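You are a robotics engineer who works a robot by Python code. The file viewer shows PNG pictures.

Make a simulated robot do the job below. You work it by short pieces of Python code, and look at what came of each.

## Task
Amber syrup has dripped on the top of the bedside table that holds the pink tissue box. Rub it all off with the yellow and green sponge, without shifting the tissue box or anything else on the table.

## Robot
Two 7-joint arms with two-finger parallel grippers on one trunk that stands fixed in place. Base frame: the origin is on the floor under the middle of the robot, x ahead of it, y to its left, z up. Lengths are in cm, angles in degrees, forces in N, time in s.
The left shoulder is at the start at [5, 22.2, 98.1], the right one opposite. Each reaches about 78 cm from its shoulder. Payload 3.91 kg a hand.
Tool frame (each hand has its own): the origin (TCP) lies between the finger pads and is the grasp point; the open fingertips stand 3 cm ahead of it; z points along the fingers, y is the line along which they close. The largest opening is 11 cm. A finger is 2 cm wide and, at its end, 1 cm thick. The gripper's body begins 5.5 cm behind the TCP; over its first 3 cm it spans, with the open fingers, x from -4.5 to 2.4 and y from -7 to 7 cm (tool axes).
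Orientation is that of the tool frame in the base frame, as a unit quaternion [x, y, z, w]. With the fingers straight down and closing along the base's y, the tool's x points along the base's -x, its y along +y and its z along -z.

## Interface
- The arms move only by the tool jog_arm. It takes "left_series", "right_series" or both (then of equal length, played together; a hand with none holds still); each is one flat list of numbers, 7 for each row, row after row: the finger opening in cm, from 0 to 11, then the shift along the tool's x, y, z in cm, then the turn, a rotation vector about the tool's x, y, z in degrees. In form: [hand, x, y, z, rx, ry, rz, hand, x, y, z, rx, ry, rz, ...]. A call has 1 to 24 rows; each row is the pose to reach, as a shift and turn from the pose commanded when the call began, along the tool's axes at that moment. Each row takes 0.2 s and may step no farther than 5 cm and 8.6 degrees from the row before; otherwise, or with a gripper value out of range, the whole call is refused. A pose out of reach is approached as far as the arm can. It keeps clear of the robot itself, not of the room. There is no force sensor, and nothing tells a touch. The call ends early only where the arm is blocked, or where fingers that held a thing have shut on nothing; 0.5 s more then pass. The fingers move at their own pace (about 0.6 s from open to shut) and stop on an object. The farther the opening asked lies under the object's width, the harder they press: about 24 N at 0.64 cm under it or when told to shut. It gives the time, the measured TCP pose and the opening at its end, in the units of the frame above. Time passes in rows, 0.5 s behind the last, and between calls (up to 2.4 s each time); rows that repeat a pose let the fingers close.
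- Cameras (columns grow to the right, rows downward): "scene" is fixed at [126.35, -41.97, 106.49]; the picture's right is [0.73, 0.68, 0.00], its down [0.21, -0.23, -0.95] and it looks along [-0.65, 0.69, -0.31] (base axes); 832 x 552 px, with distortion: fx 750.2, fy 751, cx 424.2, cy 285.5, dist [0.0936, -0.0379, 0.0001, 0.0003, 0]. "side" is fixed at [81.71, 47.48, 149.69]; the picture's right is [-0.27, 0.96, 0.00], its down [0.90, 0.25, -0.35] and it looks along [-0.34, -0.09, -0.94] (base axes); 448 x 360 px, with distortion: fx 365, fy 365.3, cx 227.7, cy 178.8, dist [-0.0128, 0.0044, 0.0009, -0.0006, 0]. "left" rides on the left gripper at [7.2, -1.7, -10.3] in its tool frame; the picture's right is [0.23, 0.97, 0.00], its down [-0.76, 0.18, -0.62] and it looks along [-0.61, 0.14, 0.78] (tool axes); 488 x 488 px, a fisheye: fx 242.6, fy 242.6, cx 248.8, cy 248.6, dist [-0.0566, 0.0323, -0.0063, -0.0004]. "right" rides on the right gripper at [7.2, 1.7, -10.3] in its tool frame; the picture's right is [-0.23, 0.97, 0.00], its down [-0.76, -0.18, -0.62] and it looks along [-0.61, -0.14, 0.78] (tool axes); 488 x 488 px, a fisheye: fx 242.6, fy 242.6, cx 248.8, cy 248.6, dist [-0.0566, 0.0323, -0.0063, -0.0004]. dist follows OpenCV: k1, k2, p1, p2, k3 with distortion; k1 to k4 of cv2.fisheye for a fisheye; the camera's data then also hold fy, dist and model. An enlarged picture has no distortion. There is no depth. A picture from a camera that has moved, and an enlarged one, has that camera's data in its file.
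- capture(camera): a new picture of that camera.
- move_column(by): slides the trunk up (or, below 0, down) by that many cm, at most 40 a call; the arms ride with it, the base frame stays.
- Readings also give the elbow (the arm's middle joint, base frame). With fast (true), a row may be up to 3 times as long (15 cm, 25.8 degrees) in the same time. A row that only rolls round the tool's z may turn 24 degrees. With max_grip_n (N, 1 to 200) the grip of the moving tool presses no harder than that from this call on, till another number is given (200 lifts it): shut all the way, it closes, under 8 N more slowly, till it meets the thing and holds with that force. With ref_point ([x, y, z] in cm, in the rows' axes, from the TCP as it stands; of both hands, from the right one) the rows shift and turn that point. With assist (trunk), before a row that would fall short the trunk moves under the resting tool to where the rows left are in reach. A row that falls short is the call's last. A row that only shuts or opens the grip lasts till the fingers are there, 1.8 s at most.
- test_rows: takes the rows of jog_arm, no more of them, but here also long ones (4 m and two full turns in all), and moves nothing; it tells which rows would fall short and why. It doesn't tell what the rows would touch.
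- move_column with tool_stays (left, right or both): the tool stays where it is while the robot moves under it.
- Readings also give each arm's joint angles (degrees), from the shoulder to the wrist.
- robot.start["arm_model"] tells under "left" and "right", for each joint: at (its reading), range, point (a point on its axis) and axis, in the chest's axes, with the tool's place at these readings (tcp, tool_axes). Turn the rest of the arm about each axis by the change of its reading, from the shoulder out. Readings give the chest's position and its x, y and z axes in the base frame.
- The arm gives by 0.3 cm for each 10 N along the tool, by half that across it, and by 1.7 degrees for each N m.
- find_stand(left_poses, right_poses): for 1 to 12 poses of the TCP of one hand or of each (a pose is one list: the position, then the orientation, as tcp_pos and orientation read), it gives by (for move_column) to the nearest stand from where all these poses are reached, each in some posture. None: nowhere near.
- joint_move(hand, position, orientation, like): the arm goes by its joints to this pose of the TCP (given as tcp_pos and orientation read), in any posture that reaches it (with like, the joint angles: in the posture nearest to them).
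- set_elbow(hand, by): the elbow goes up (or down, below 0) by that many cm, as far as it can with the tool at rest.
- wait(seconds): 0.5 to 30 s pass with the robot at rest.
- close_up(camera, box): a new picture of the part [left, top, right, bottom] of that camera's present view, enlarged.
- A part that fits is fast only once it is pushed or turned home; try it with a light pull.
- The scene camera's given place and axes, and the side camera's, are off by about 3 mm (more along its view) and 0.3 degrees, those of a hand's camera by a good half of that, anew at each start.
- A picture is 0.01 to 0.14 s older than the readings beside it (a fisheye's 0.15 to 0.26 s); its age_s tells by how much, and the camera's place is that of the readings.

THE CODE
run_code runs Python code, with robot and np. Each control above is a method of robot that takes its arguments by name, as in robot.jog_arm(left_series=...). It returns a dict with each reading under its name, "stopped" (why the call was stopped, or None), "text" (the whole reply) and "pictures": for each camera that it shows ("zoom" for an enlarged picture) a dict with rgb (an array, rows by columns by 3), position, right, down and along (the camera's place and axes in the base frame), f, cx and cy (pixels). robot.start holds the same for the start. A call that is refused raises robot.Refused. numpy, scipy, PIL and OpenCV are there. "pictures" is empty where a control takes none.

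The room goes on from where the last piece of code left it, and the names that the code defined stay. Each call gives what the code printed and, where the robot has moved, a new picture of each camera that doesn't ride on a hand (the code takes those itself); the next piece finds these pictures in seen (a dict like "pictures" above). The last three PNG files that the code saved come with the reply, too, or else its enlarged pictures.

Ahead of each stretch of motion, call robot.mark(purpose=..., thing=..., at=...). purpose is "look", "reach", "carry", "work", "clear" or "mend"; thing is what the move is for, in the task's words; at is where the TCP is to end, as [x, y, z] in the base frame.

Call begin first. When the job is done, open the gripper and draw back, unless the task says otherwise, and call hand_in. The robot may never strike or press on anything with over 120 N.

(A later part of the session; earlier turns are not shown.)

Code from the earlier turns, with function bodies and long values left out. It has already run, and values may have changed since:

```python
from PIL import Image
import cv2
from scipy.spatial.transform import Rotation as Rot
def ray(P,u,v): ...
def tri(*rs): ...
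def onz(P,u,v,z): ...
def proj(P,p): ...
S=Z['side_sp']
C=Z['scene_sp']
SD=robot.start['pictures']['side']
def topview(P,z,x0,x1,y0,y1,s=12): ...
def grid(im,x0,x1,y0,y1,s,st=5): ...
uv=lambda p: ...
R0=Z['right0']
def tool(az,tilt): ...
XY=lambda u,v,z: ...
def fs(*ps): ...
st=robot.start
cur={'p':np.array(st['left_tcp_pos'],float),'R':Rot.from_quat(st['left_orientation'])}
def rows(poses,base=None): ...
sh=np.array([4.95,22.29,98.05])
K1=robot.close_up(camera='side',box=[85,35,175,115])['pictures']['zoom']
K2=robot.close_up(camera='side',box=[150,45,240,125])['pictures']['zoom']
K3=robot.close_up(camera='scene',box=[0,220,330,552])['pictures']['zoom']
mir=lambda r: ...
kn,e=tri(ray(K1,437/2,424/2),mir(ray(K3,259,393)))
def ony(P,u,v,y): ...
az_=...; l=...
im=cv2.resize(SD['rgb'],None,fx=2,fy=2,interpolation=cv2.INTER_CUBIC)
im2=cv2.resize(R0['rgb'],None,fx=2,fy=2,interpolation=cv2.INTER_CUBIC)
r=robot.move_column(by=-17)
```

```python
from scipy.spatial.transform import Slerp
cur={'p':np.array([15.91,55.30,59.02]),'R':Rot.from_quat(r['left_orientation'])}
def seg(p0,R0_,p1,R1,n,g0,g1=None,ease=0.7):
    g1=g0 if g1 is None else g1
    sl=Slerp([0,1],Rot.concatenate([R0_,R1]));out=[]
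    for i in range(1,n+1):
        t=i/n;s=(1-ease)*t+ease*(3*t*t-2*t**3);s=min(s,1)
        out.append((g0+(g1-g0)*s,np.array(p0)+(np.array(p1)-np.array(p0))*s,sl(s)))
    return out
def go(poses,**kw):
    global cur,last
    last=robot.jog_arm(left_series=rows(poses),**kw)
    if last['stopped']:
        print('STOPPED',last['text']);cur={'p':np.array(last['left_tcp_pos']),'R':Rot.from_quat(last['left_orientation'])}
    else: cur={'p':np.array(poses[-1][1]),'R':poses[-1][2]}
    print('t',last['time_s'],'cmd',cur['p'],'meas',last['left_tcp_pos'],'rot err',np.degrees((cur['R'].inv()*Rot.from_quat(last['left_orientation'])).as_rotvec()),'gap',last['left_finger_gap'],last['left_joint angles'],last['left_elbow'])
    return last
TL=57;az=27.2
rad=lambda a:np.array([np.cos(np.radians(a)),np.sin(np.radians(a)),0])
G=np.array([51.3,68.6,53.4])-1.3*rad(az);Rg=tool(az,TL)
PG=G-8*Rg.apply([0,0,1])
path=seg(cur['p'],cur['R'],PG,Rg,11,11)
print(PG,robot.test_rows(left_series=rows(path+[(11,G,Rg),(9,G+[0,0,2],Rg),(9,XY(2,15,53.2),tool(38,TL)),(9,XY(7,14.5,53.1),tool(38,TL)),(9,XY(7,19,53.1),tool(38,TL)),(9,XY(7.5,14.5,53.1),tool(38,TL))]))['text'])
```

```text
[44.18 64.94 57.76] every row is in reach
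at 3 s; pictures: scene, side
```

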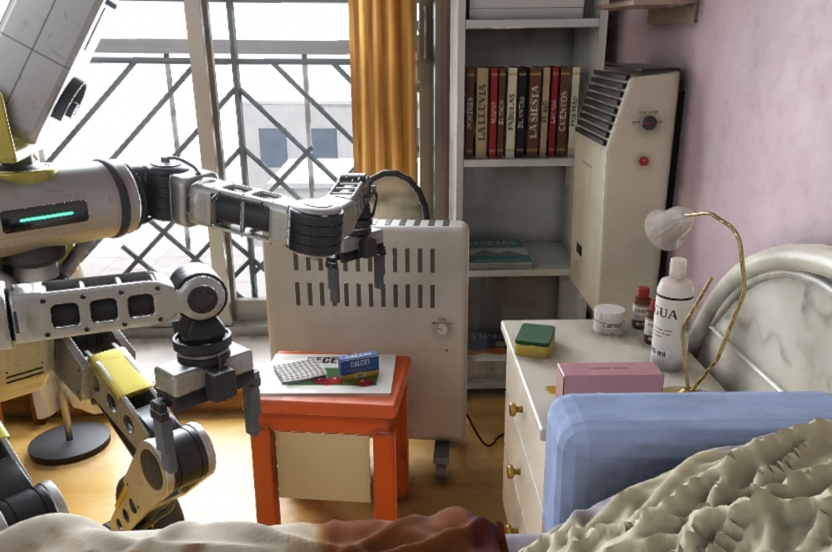

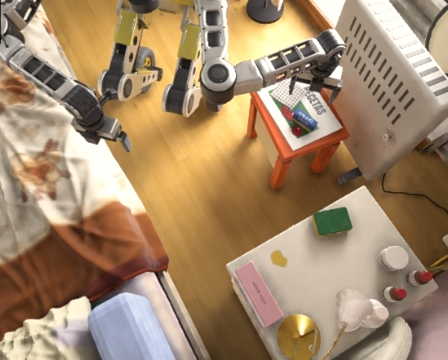

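```python
robot.mark(purpose='reach',thing='yellow and green sponge',at=[float(x) for x in PG])
go(path)
L1=robot.capture(camera='left')['pictures']['left']
print({q:v for q,v in L1.items() if q!='rgb'})
L1z=robot.close_up(camera='left',box=[130,90,370,330])['pictures']['zoom']
print({q:v for q,v in L1z.items() if q!='rgb'})
Image.fromarray(cv2.resize(L1['rgb'],None,fx=2,fy=2,interpolation=cv2.INTER_CUBIC)).save('a.png')
Image.fromarray(cv2.resize(L1z['rgb'],None,fx=2,fy=2,interpolation=cv2.INTER_CUBIC)).save('b.png')
S1=robot.close_up(camera='side',box=[275,160,385,248])['pictures']['zoom']
Image.fromarray(cv2.resize(S1['rgb'],None,fx=2,fy=2,interpolation=cv2.INTER_CUBIC)).save('c.png')
```

```text
t 5.1 cmd [44.18 64.94 57.76] meas [44.42, 64.9, 57.7] rot err [-0.17  0.07 -0.08] gap 11.0 [90.9, 15.5, 116.5, 86.2, 151.7, 62.8, 74.5] [33.11, 31.92, 80.7]
{'position': array([34.  , 57.66, 57.19]), 'right': array([-0.56,  0.81, -0.19]), 'down': array([-0.18,  0.11,  0.98]), 'along': array([0.81, 0.58, 0.08]), 'f': 242.6, 'cx': 248.8, 'cy': 248.6, 'fy': 242.6, 'dist': array([-0.06,  0.03, -0.01, -0.  ]), 'model': 'fisheye', 'age_s': 0.226}
{'position': array([34.  , 57.66, 57.19]), 'right': array([-0.56,  0.81, -0.19]), 'down': array([-0.18,  0.11,  0.98]), 'along': array([0.81, 0.58, 0.08]), 'f': 361.1, 'cx': 240.7, 'cy': 334.8, 'age_s': 0.226}
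at 5 s; pictures: scene, side, a.png, b.png, c.png
```

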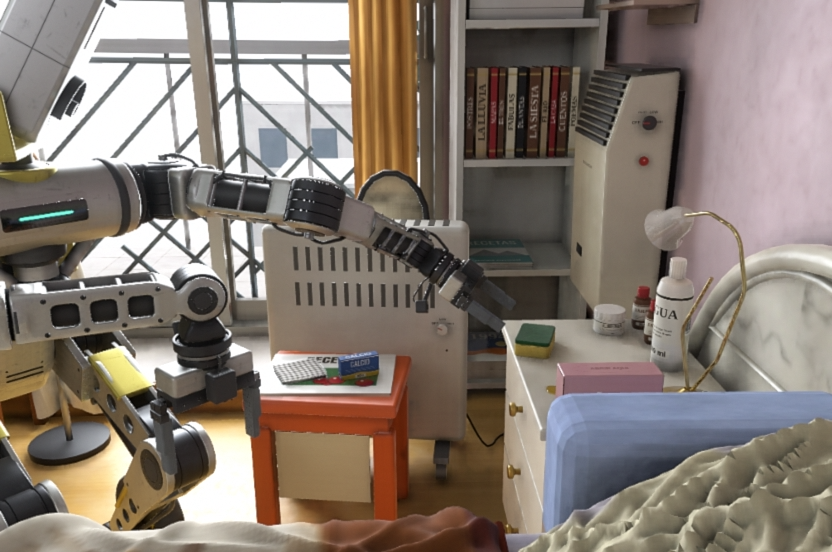

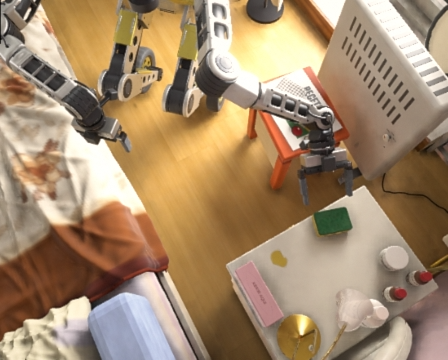

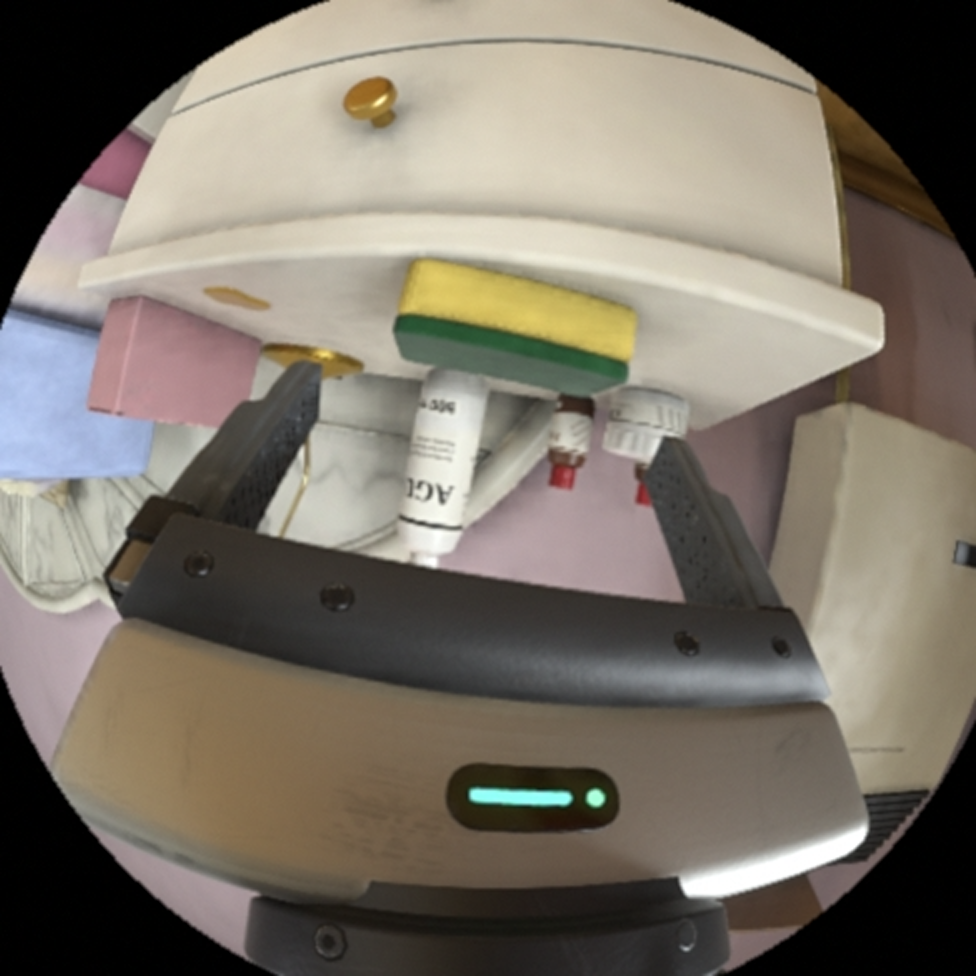

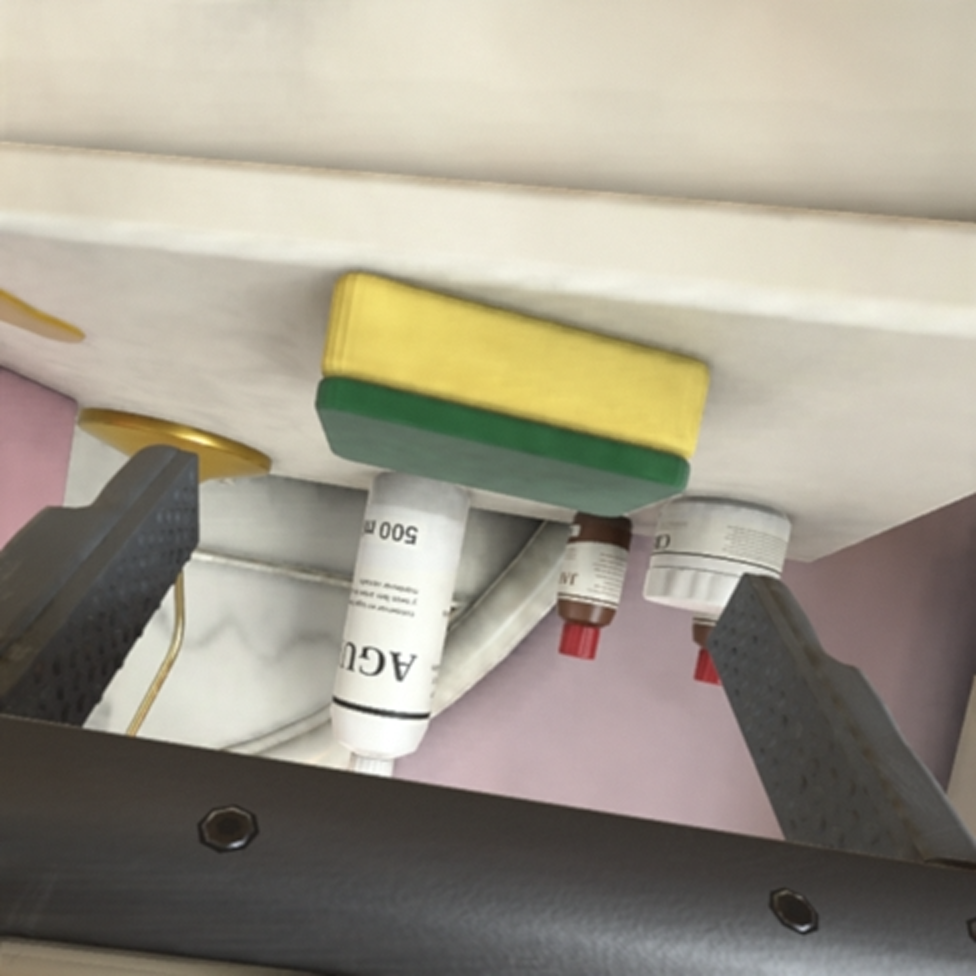

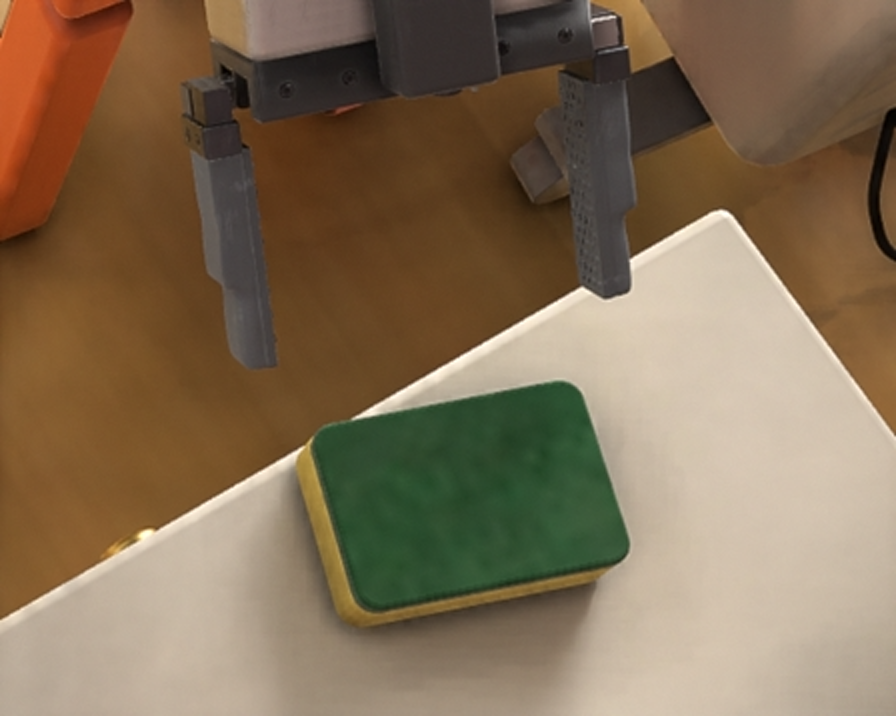

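```python
from scipy.optimize import least_squares
def sponge_pts(cx,cy,a,z0,Lh,Wh,H,rc=0.7):
    r_=rad(a);t_=rad(a+90);P=[]
    for sx,sy,a0 in [(1,1,0),(-1,1,90),(-1,-1,180),(1,-1,270)]:
        for k in range(7):
            th=np.radians(a0+15*k)
            P.append(np.array([cx,cy,0])+r_*(sx*(Wh-rc)+rc*np.cos(th))+t_*(sy*(Lh-rc)+rc*np.sin(th)))
    P=np.array(P);return np.vstack([P+[0,0,z0],P+[0,0,z0+H]])
def hull(Pc,pts):
    q=np.array([proj(Pc,p) for p in pts]);from scipy.spatial import ConvexHull
    return ConvexHull(q),q
obsL=np.array([(338,281),(356,272),(440,291),(560,324),(660,351),(703,362),(710,376),(700,430),(688,484),(655,503),(620,516),(560,507),(450,484),(338,458),(316,405),(328,320)])/2-0.25
obsS=np.array([(200,310),(300,290),(440,263),(500,310),(540,430),(440,535),(300,562),(160,510),(130,410)])/2-0.25
obsC=np.array([(260,112),(340,119),(390,145),(372,266),(300,316),(200,305),(150,260),(172,160)],float)
def res(x):
    pts=sponge_pts(*x[:7]);out=[]
    for Pc,ob,off,w in [(L1z,obsL,x[7:10],1.0),(S,obsS,x[10:13],1.0),(C,obsC,x[13:16],0.5)]:
        h,q=hull(Pc,pts+off);out+=list(w*(ob@h.equations[:,:2].T+h.equations[:,2]).max(1))
    return np.r_[out,x[7:10]/0.17,x[10:13]/0.5,x[13:16]/0.6]
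f=least_squares(res,np.r_[51.3,68.6,27,50.2,4.65,3.15,3.2,np.zeros(9)]);print(f.x,f.fun)
im=cv2.resize(L1z['rgb'],None,fx=2,fy=2,interpolation=cv2.INTER_CUBIC)
for p in sponge_pts(*f.x[:7]): cv2.circle(im,tuple((proj(L1z,p)*2+.5).astype(int).tolist()),1,(255,0,0),-1)
pm=np.array(last['left_tcp_pos']);Rm=Rot.from_quat(last['left_orientation'])
im2=cv2.resize(S1['rgb'],None,fx=2,fy=2,interpolation=cv2.INTER_CUBIC)
C1=robot.close_up(camera='scene',box=[400,250,580,370])['pictures']['zoom'];im3=C1['rgb'].copy()
for x in [-1,1]:
  for y in [-6.5,-5.5,5.5,6.5]:
    p=pm+Rm.apply([x,y,3])
    cv2.circle(im,tuple((proj(L1z,p)*2+.5).astype(int).tolist()),2,(0,255,255),-1);cv2.circle(im2,tuple((proj(S1,p)*2+.5).astype(int).tolist()),2,(0,255,255),-1);cv2.circle(im3,tuple((proj(C1,p)).astype(int).tolist()),2,(0,255,255),-1)
Image.fromarray(im).save('a.png');Image.fromarray(im2).save('b.png');Image.fromarray(im3).save('c.png')
print(pm+Rm.apply([7.2,-1.7,-10.3]))
```

```text
[51.18 68.89 26.77 50.33  4.65  3.23  3.06 -0.01  0.04  0.02 -0.11 -0.37
 -0.08  0.29  0.07 -0.14] [-0.79 -0.08  0.86 -0.06 -0.59 -0.14 -0.27  0.45  0.2  -0.97 -0.02  0.06
  0.6   0.39 -0.26  0.89 -0.25  0.02 -0.09 -0.25  0.37  0.05 -0.41 -0.26
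  0.46 -0.31  0.27 -0.3   0.58 -0.19  0.01  0.27 -0.04 -0.06  0.22  0.12
 -0.22 -0.75 -0.17  0.48  0.11 -0.23]
[34.05 57.61 57.29]
at 5 s; pictures: a.png, b.png, c.png
```

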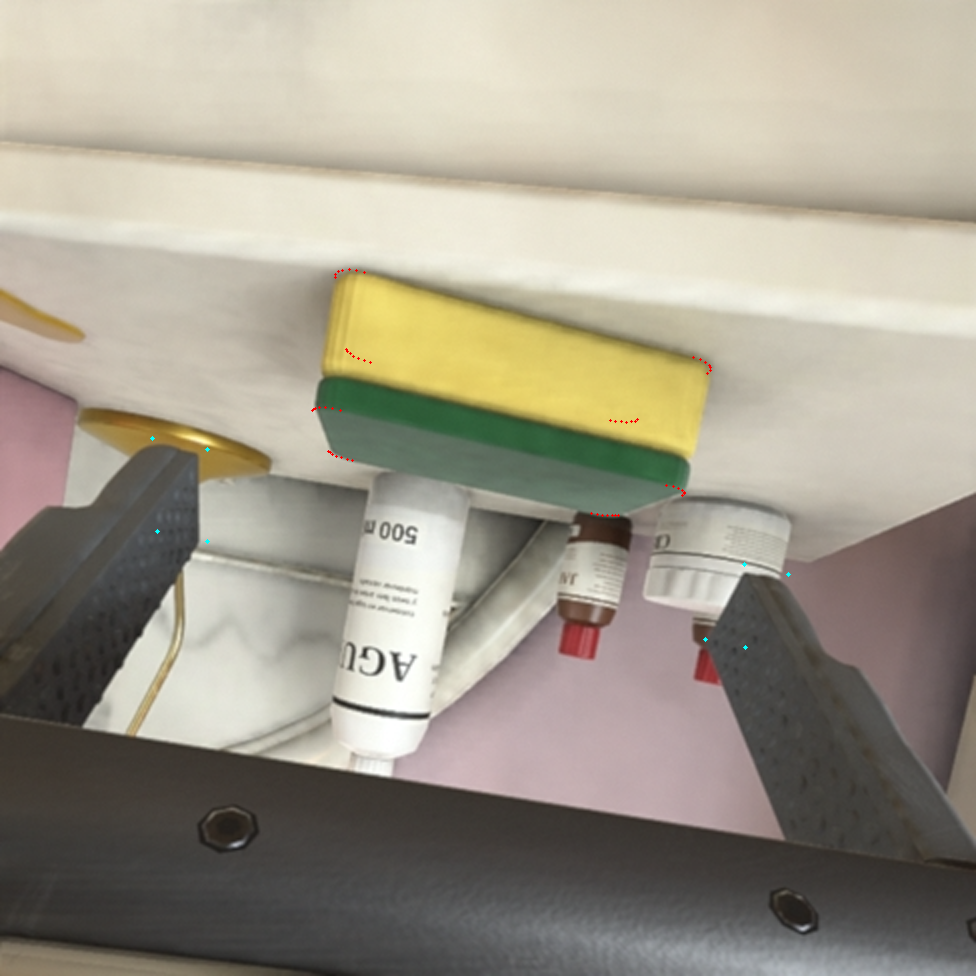

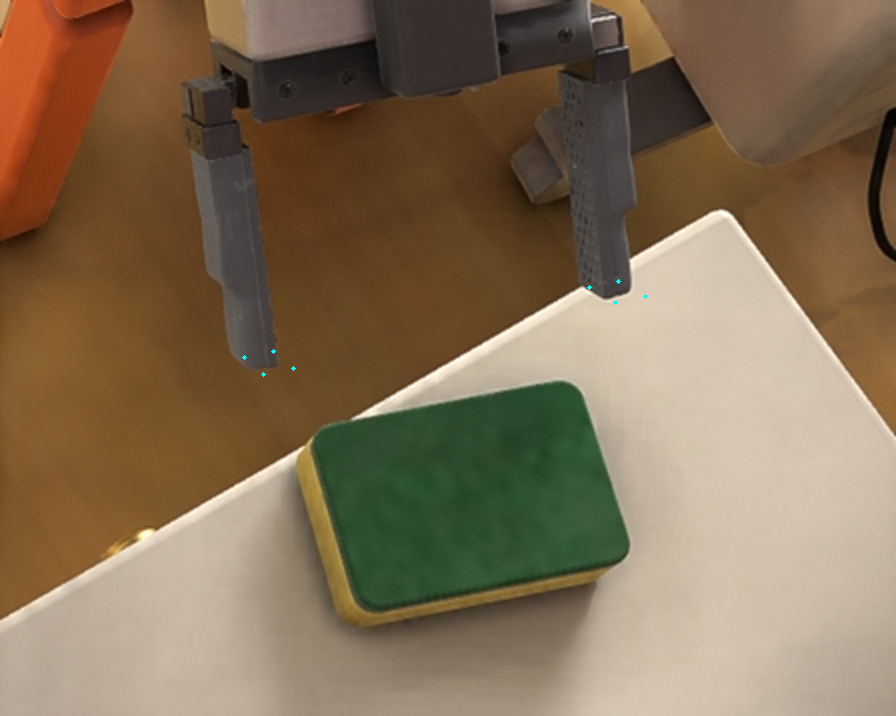

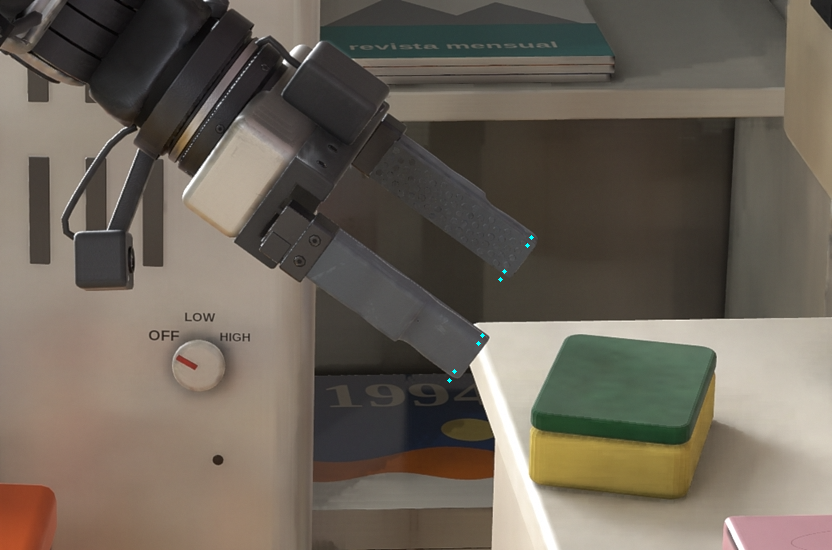

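```python
az=26.8;Rg=tool(az,TL);SPC=np.array([51.15,68.92,0])
G=SPC+[0,0,53.48]-1.35*rad(az)
robot.mark(purpose='reach',thing='yellow and green sponge',at=[float(x) for x in G])
go(seg(cur['p'],cur['R'],G,Rg,6,11,ease=1.0)+[(8.3,G,Rg)])
def look(boxS=[275,170,385,258],boxC=[440,280,620,400]):
    global Lz,Sz,Cz
    Lz=robot.close_up(camera='left',box=[60,110,400,330])['pictures']['zoom']
    Sz=robot.close_up(camera='side',box=boxS)['pictures']['zoom']
    Cz=robot.close_up(camera='scene',box=boxC)['pictures']['zoom']
    Image.fromarray(cv2.resize(Lz['rgb'],None,fx=2,fy=2,interpolation=cv2.INTER_CUBIC)).save('a.png')
    Image.fromarray(cv2.resize(Sz['rgb'],None,fx=2,fy=2,interpolation=cv2.INTER_CUBIC)).save('b.png')
    Image.fromarray(Cz['rgb']).save('c.png')
look();graspL,graspS,graspC=Lz,Sz,Cz;grasp_read=last
```

```text
t 7.2 cmd [49.95 68.31 53.48] meas [49.97, 68.36, 53.45] rot err [-0.02 -0.28  0.19] gap 8.47 [82.1, 23.7, 120.5, 60.3, 151.4, 49.3, 80.2] [31.25, 35.83, 76.41]
at 7 s; pictures: scene, side, a.png, b.png, c.png
```

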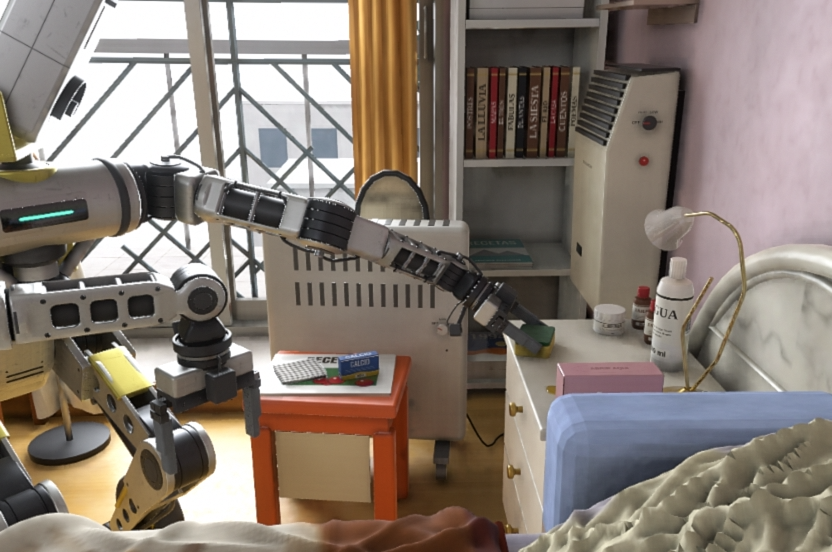

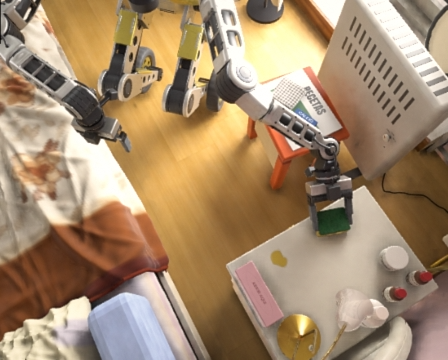

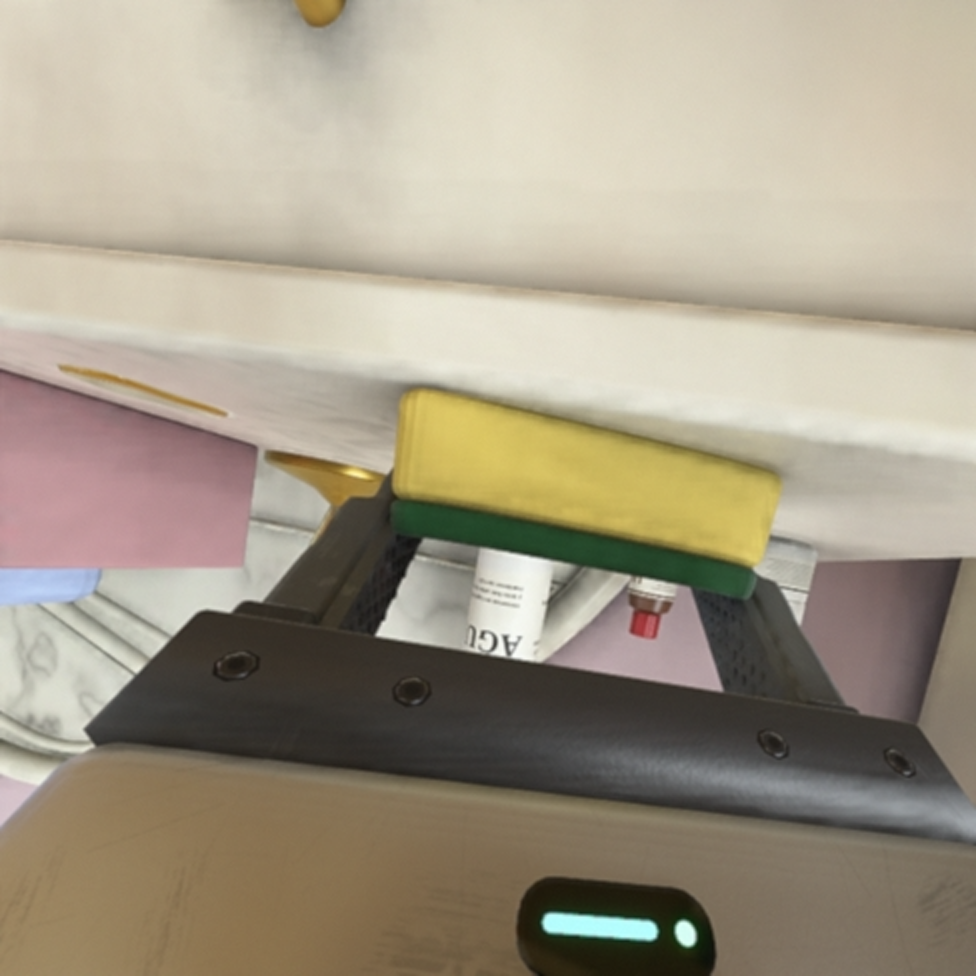

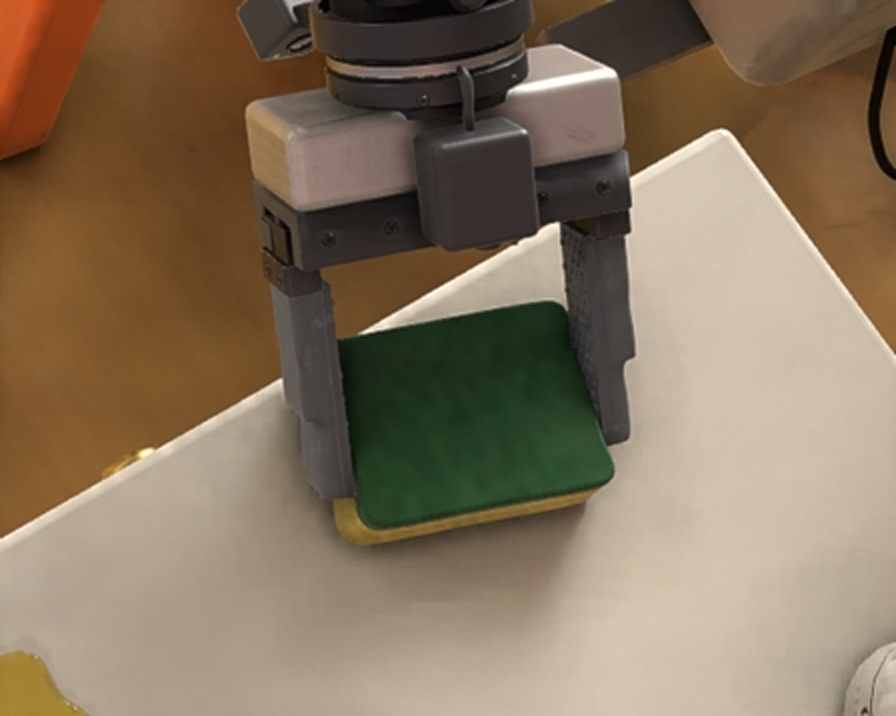

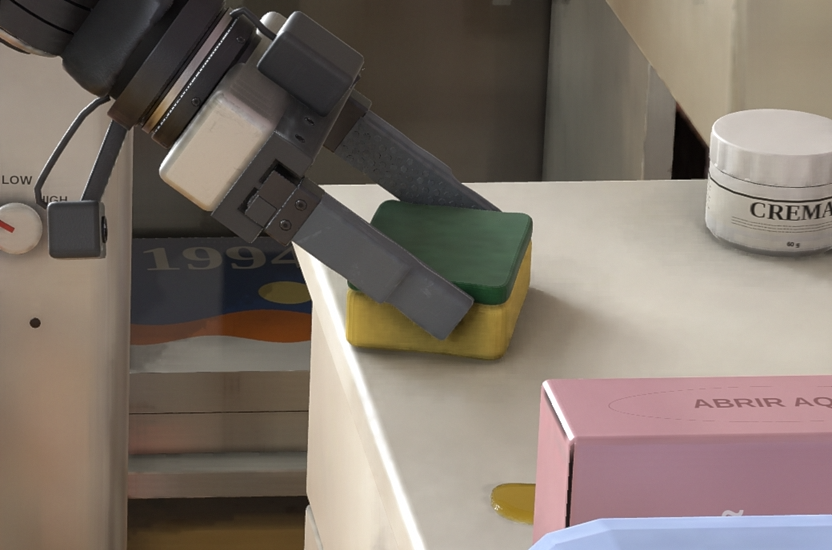

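```python
GR=7.3;azw=41;Rw=tool(azw,TL)
W=lambda u,v,z: XY(u,v,z)-1.35*rad(azw)   # TCP for sponge centre at (u,v)
tgt=W(4.5,14.2,55.0)
p=seg(G,Rg,tgt,Rw,9,GR,ease=1.0)
lift=[1.0,1.9,2.4,2.6,2.6,2.5,2.2,1.85,tgt[2]-G[2]]
p=[(g,np.array([q[0],q[1],G[2]+h]),R) for (g,q,R),h in zip(p,lift)]
robot.mark(purpose='carry',thing='yellow and green sponge',at=[float(x) for x in tgt])
go([(GR,G,Rg)]+p)
look([220,205,330,293],[460,310,640,430]);airL=Lz
```

```text
STOPPED time_s: 8.6
left_tcp_pos: [50.92, 67.59, 54.65]
left_orientation: [-0.21, 0.853, 0.116, 0.463]
left_finger_gap: 7.42
left_joint angles: [84.4, 21.5, 119.7, 62.6, 150.0, 48.1, 81.7]
left_elbow: [31.91, 34.66, 77.6]
right_tcp_pos: [46.44, 2.63, 57.9]
right_orientation: [0.001, 1.0, -0.001, 0.0]
right_finger_gap: 11.01
right_joint angles: [83.3, 6.5, -89.2, 76.0, -96.4, 88.5, -110.3]
right_elbow: [34.69, -23.71, 78.08]
left joints allow a turn about the tool's z of: [270.0, -110.0]
trunk travel left (down, up): [-5.6, 42.7]
chest position: [0.04, -0.09, 81.39]
chest axes: [[1.0, 0.0, 0.0], [0.0, 1.0, 0.0001], [0.0, -0.0001, 1.0]]
stopped in row 3 (left hand): the held thing left the tool; the commanded pose is now the measured one
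t 8.6 cmd [50.92 67.59 54.65] meas [50.92, 67.59, 54.65] rot err [0. 0. 0.] gap 7.42 [84.4, 21.5, 119.7, 62.6, 150.0, 48.1, 81.7] [31.91, 34.66, 77.6]
at 9 s; pictures: scene, side, a.png, b.png, c.png
```

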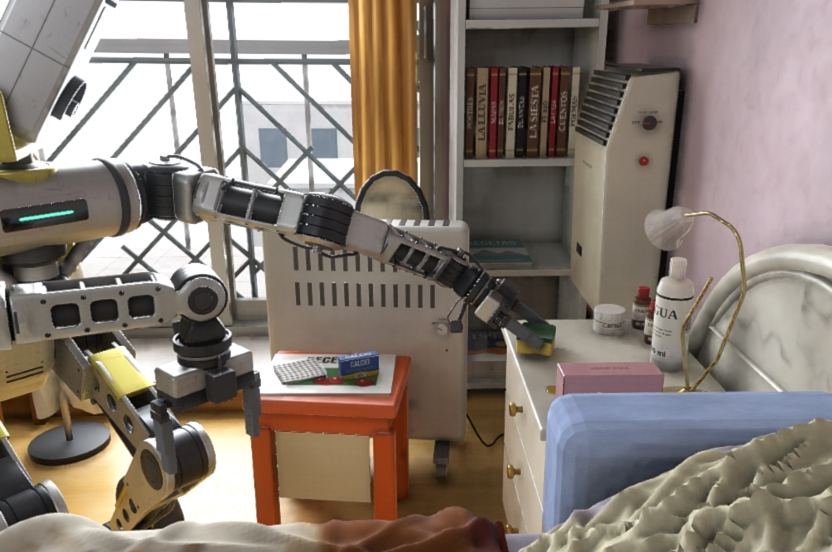

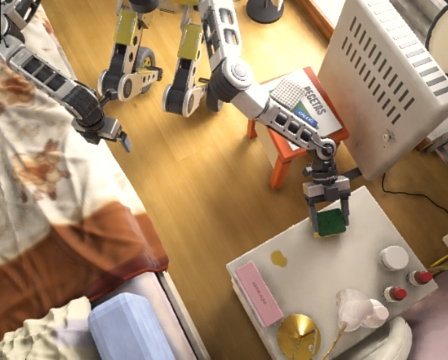

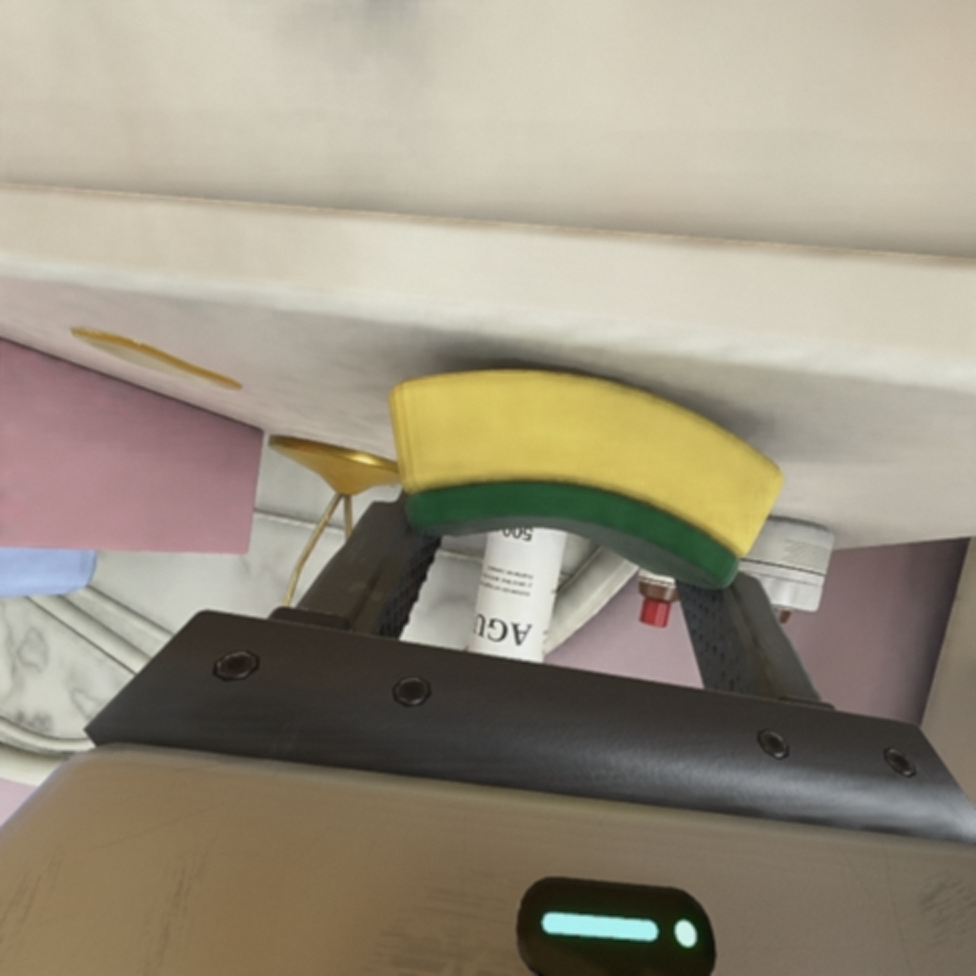

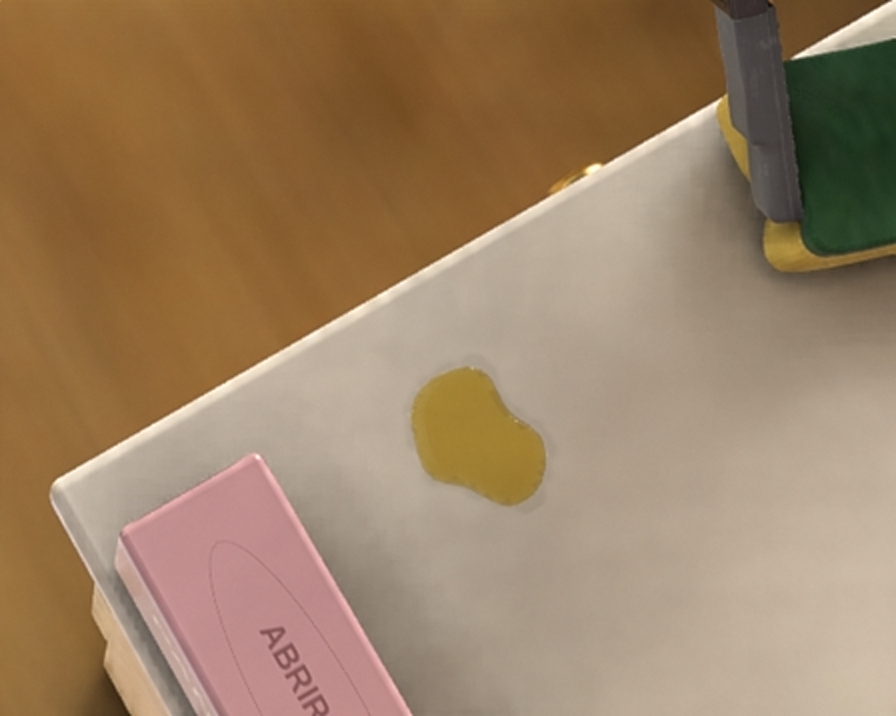

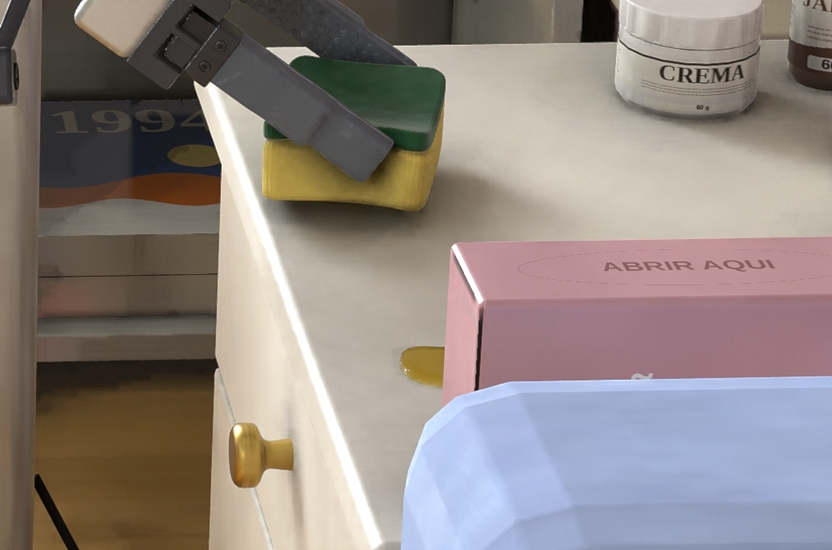

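```python
tgt=W(5.0,13.9,53.6)
p0=cur['p'].copy()
p=seg(p0,cur['R'],tgt,Rw,8,GR,ease=1.0)
zs=[55.6,56.2,56.5,56.5,56.5,56.3,55.8,55.0]
p=[(g,np.array([q[0],q[1],h]),R) for (g,q,R),h in zip(p,zs)]+[(GR,tgt+[0,0,0.55],Rw),(GR,tgt,Rw)]
robot.mark(purpose='carry',thing='yellow and green sponge',at=[float(x) for x in tgt])
go(p)
look([220,205,330,293],[460,310,640,430])
```

```text
t 11.1 cmd [62.48 56.24 53.6 ] meas [62.42, 56.15, 53.74] rot err [-0.01 -0.15  0.09] gap 7.47 [84.1, 3.6, 121.3, 54.0, 142.1, 13.4, 106.0] [34.28, 25.72, 77.36]
at 11 s; pictures: scene, side, a.png, b.png, c.png
```

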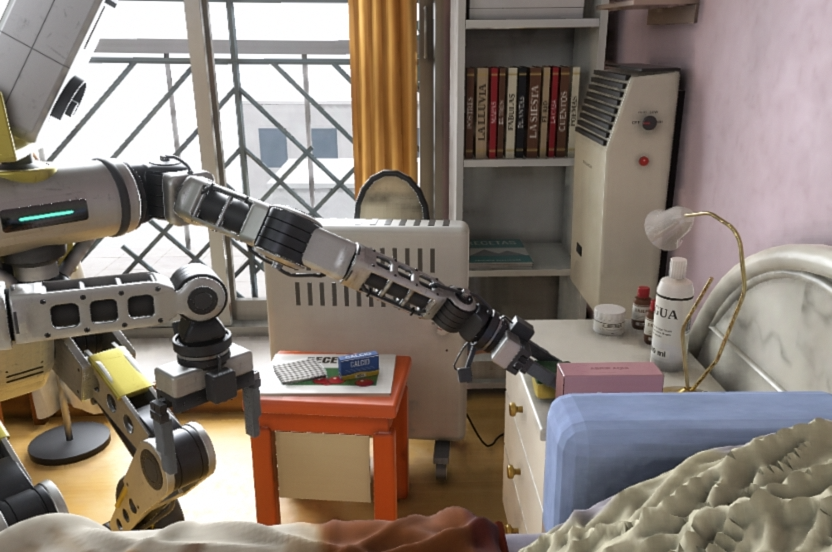

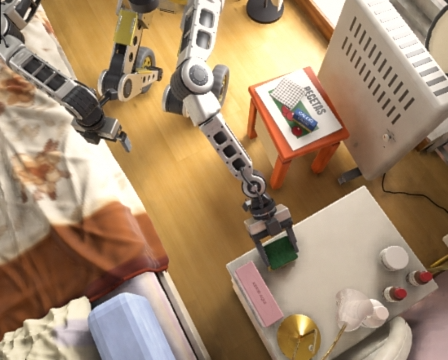

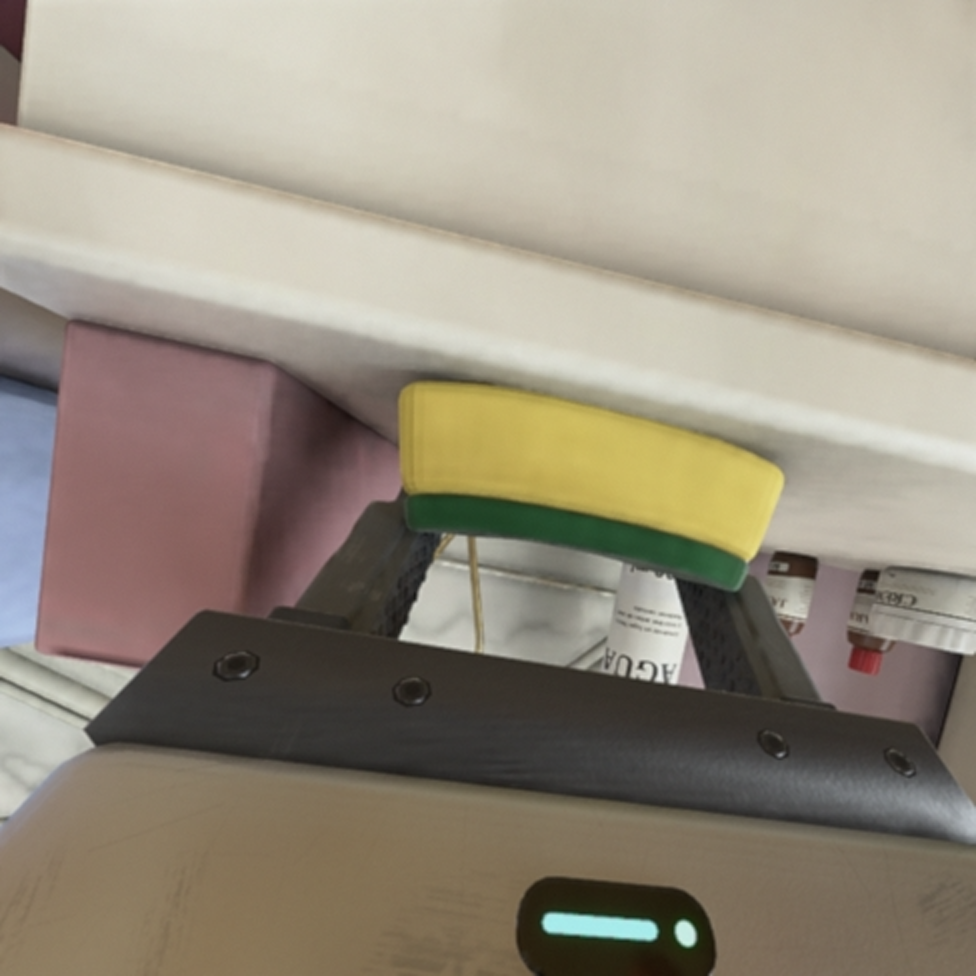

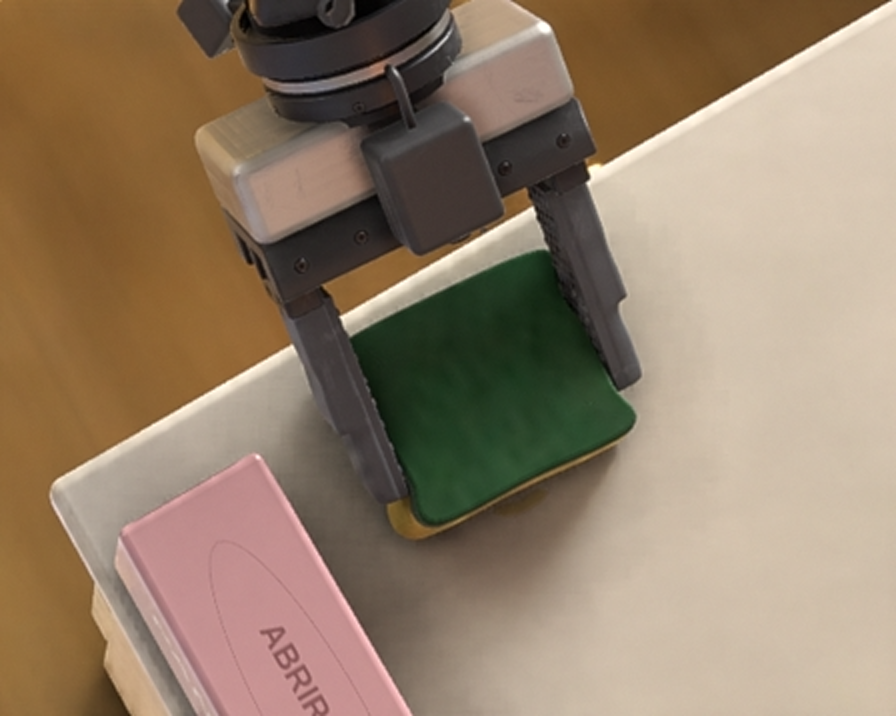

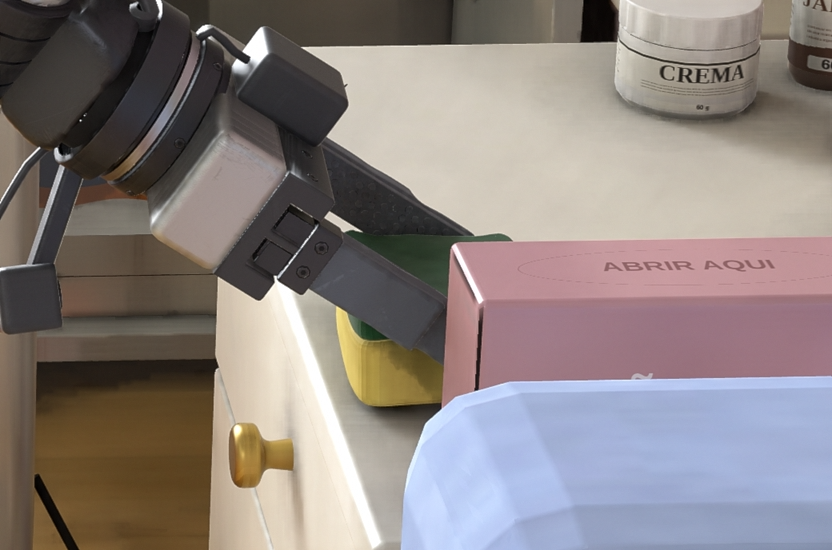

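```python
def WP(u,v,z,a=32): return (GR,XY(u,v,z)-1.35*rad(a),tool(a,TL))
us=[6.8,8.2,7.0,4.6,3.3]+[4.6,7.0,8.2,7.0,4.6,3.3]*3
azs=[38,35,33]+[32]*30; zz=[53.45,53.35]+[53.3]*30
p=[WP(u,13.6,z,a) for u,a,z in zip(us,azs,zz)]
print(robot.test_rows(left_series=rows(p))['text'])
robot.mark(purpose='work',thing='amber syrup on the bedside table',at=[float(x) for x in p[-1][1]])
go(p)
look([220,205,330,293],[460,310,640,430])
```

```text
every row is in reach
t 17.1 cmd [61.36 55.   53.3 ] meas [61.29, 55.16, 53.54] rot err [ 0.13 -0.02  0.09] gap 7.52 [82.3, 1.2, 116.2, 61.4, 153.1, 27.8, 95.2] [34.15, 24.51, 76.32]
at 17 s; pictures: scene, side, a.png, b.png, c.png
```

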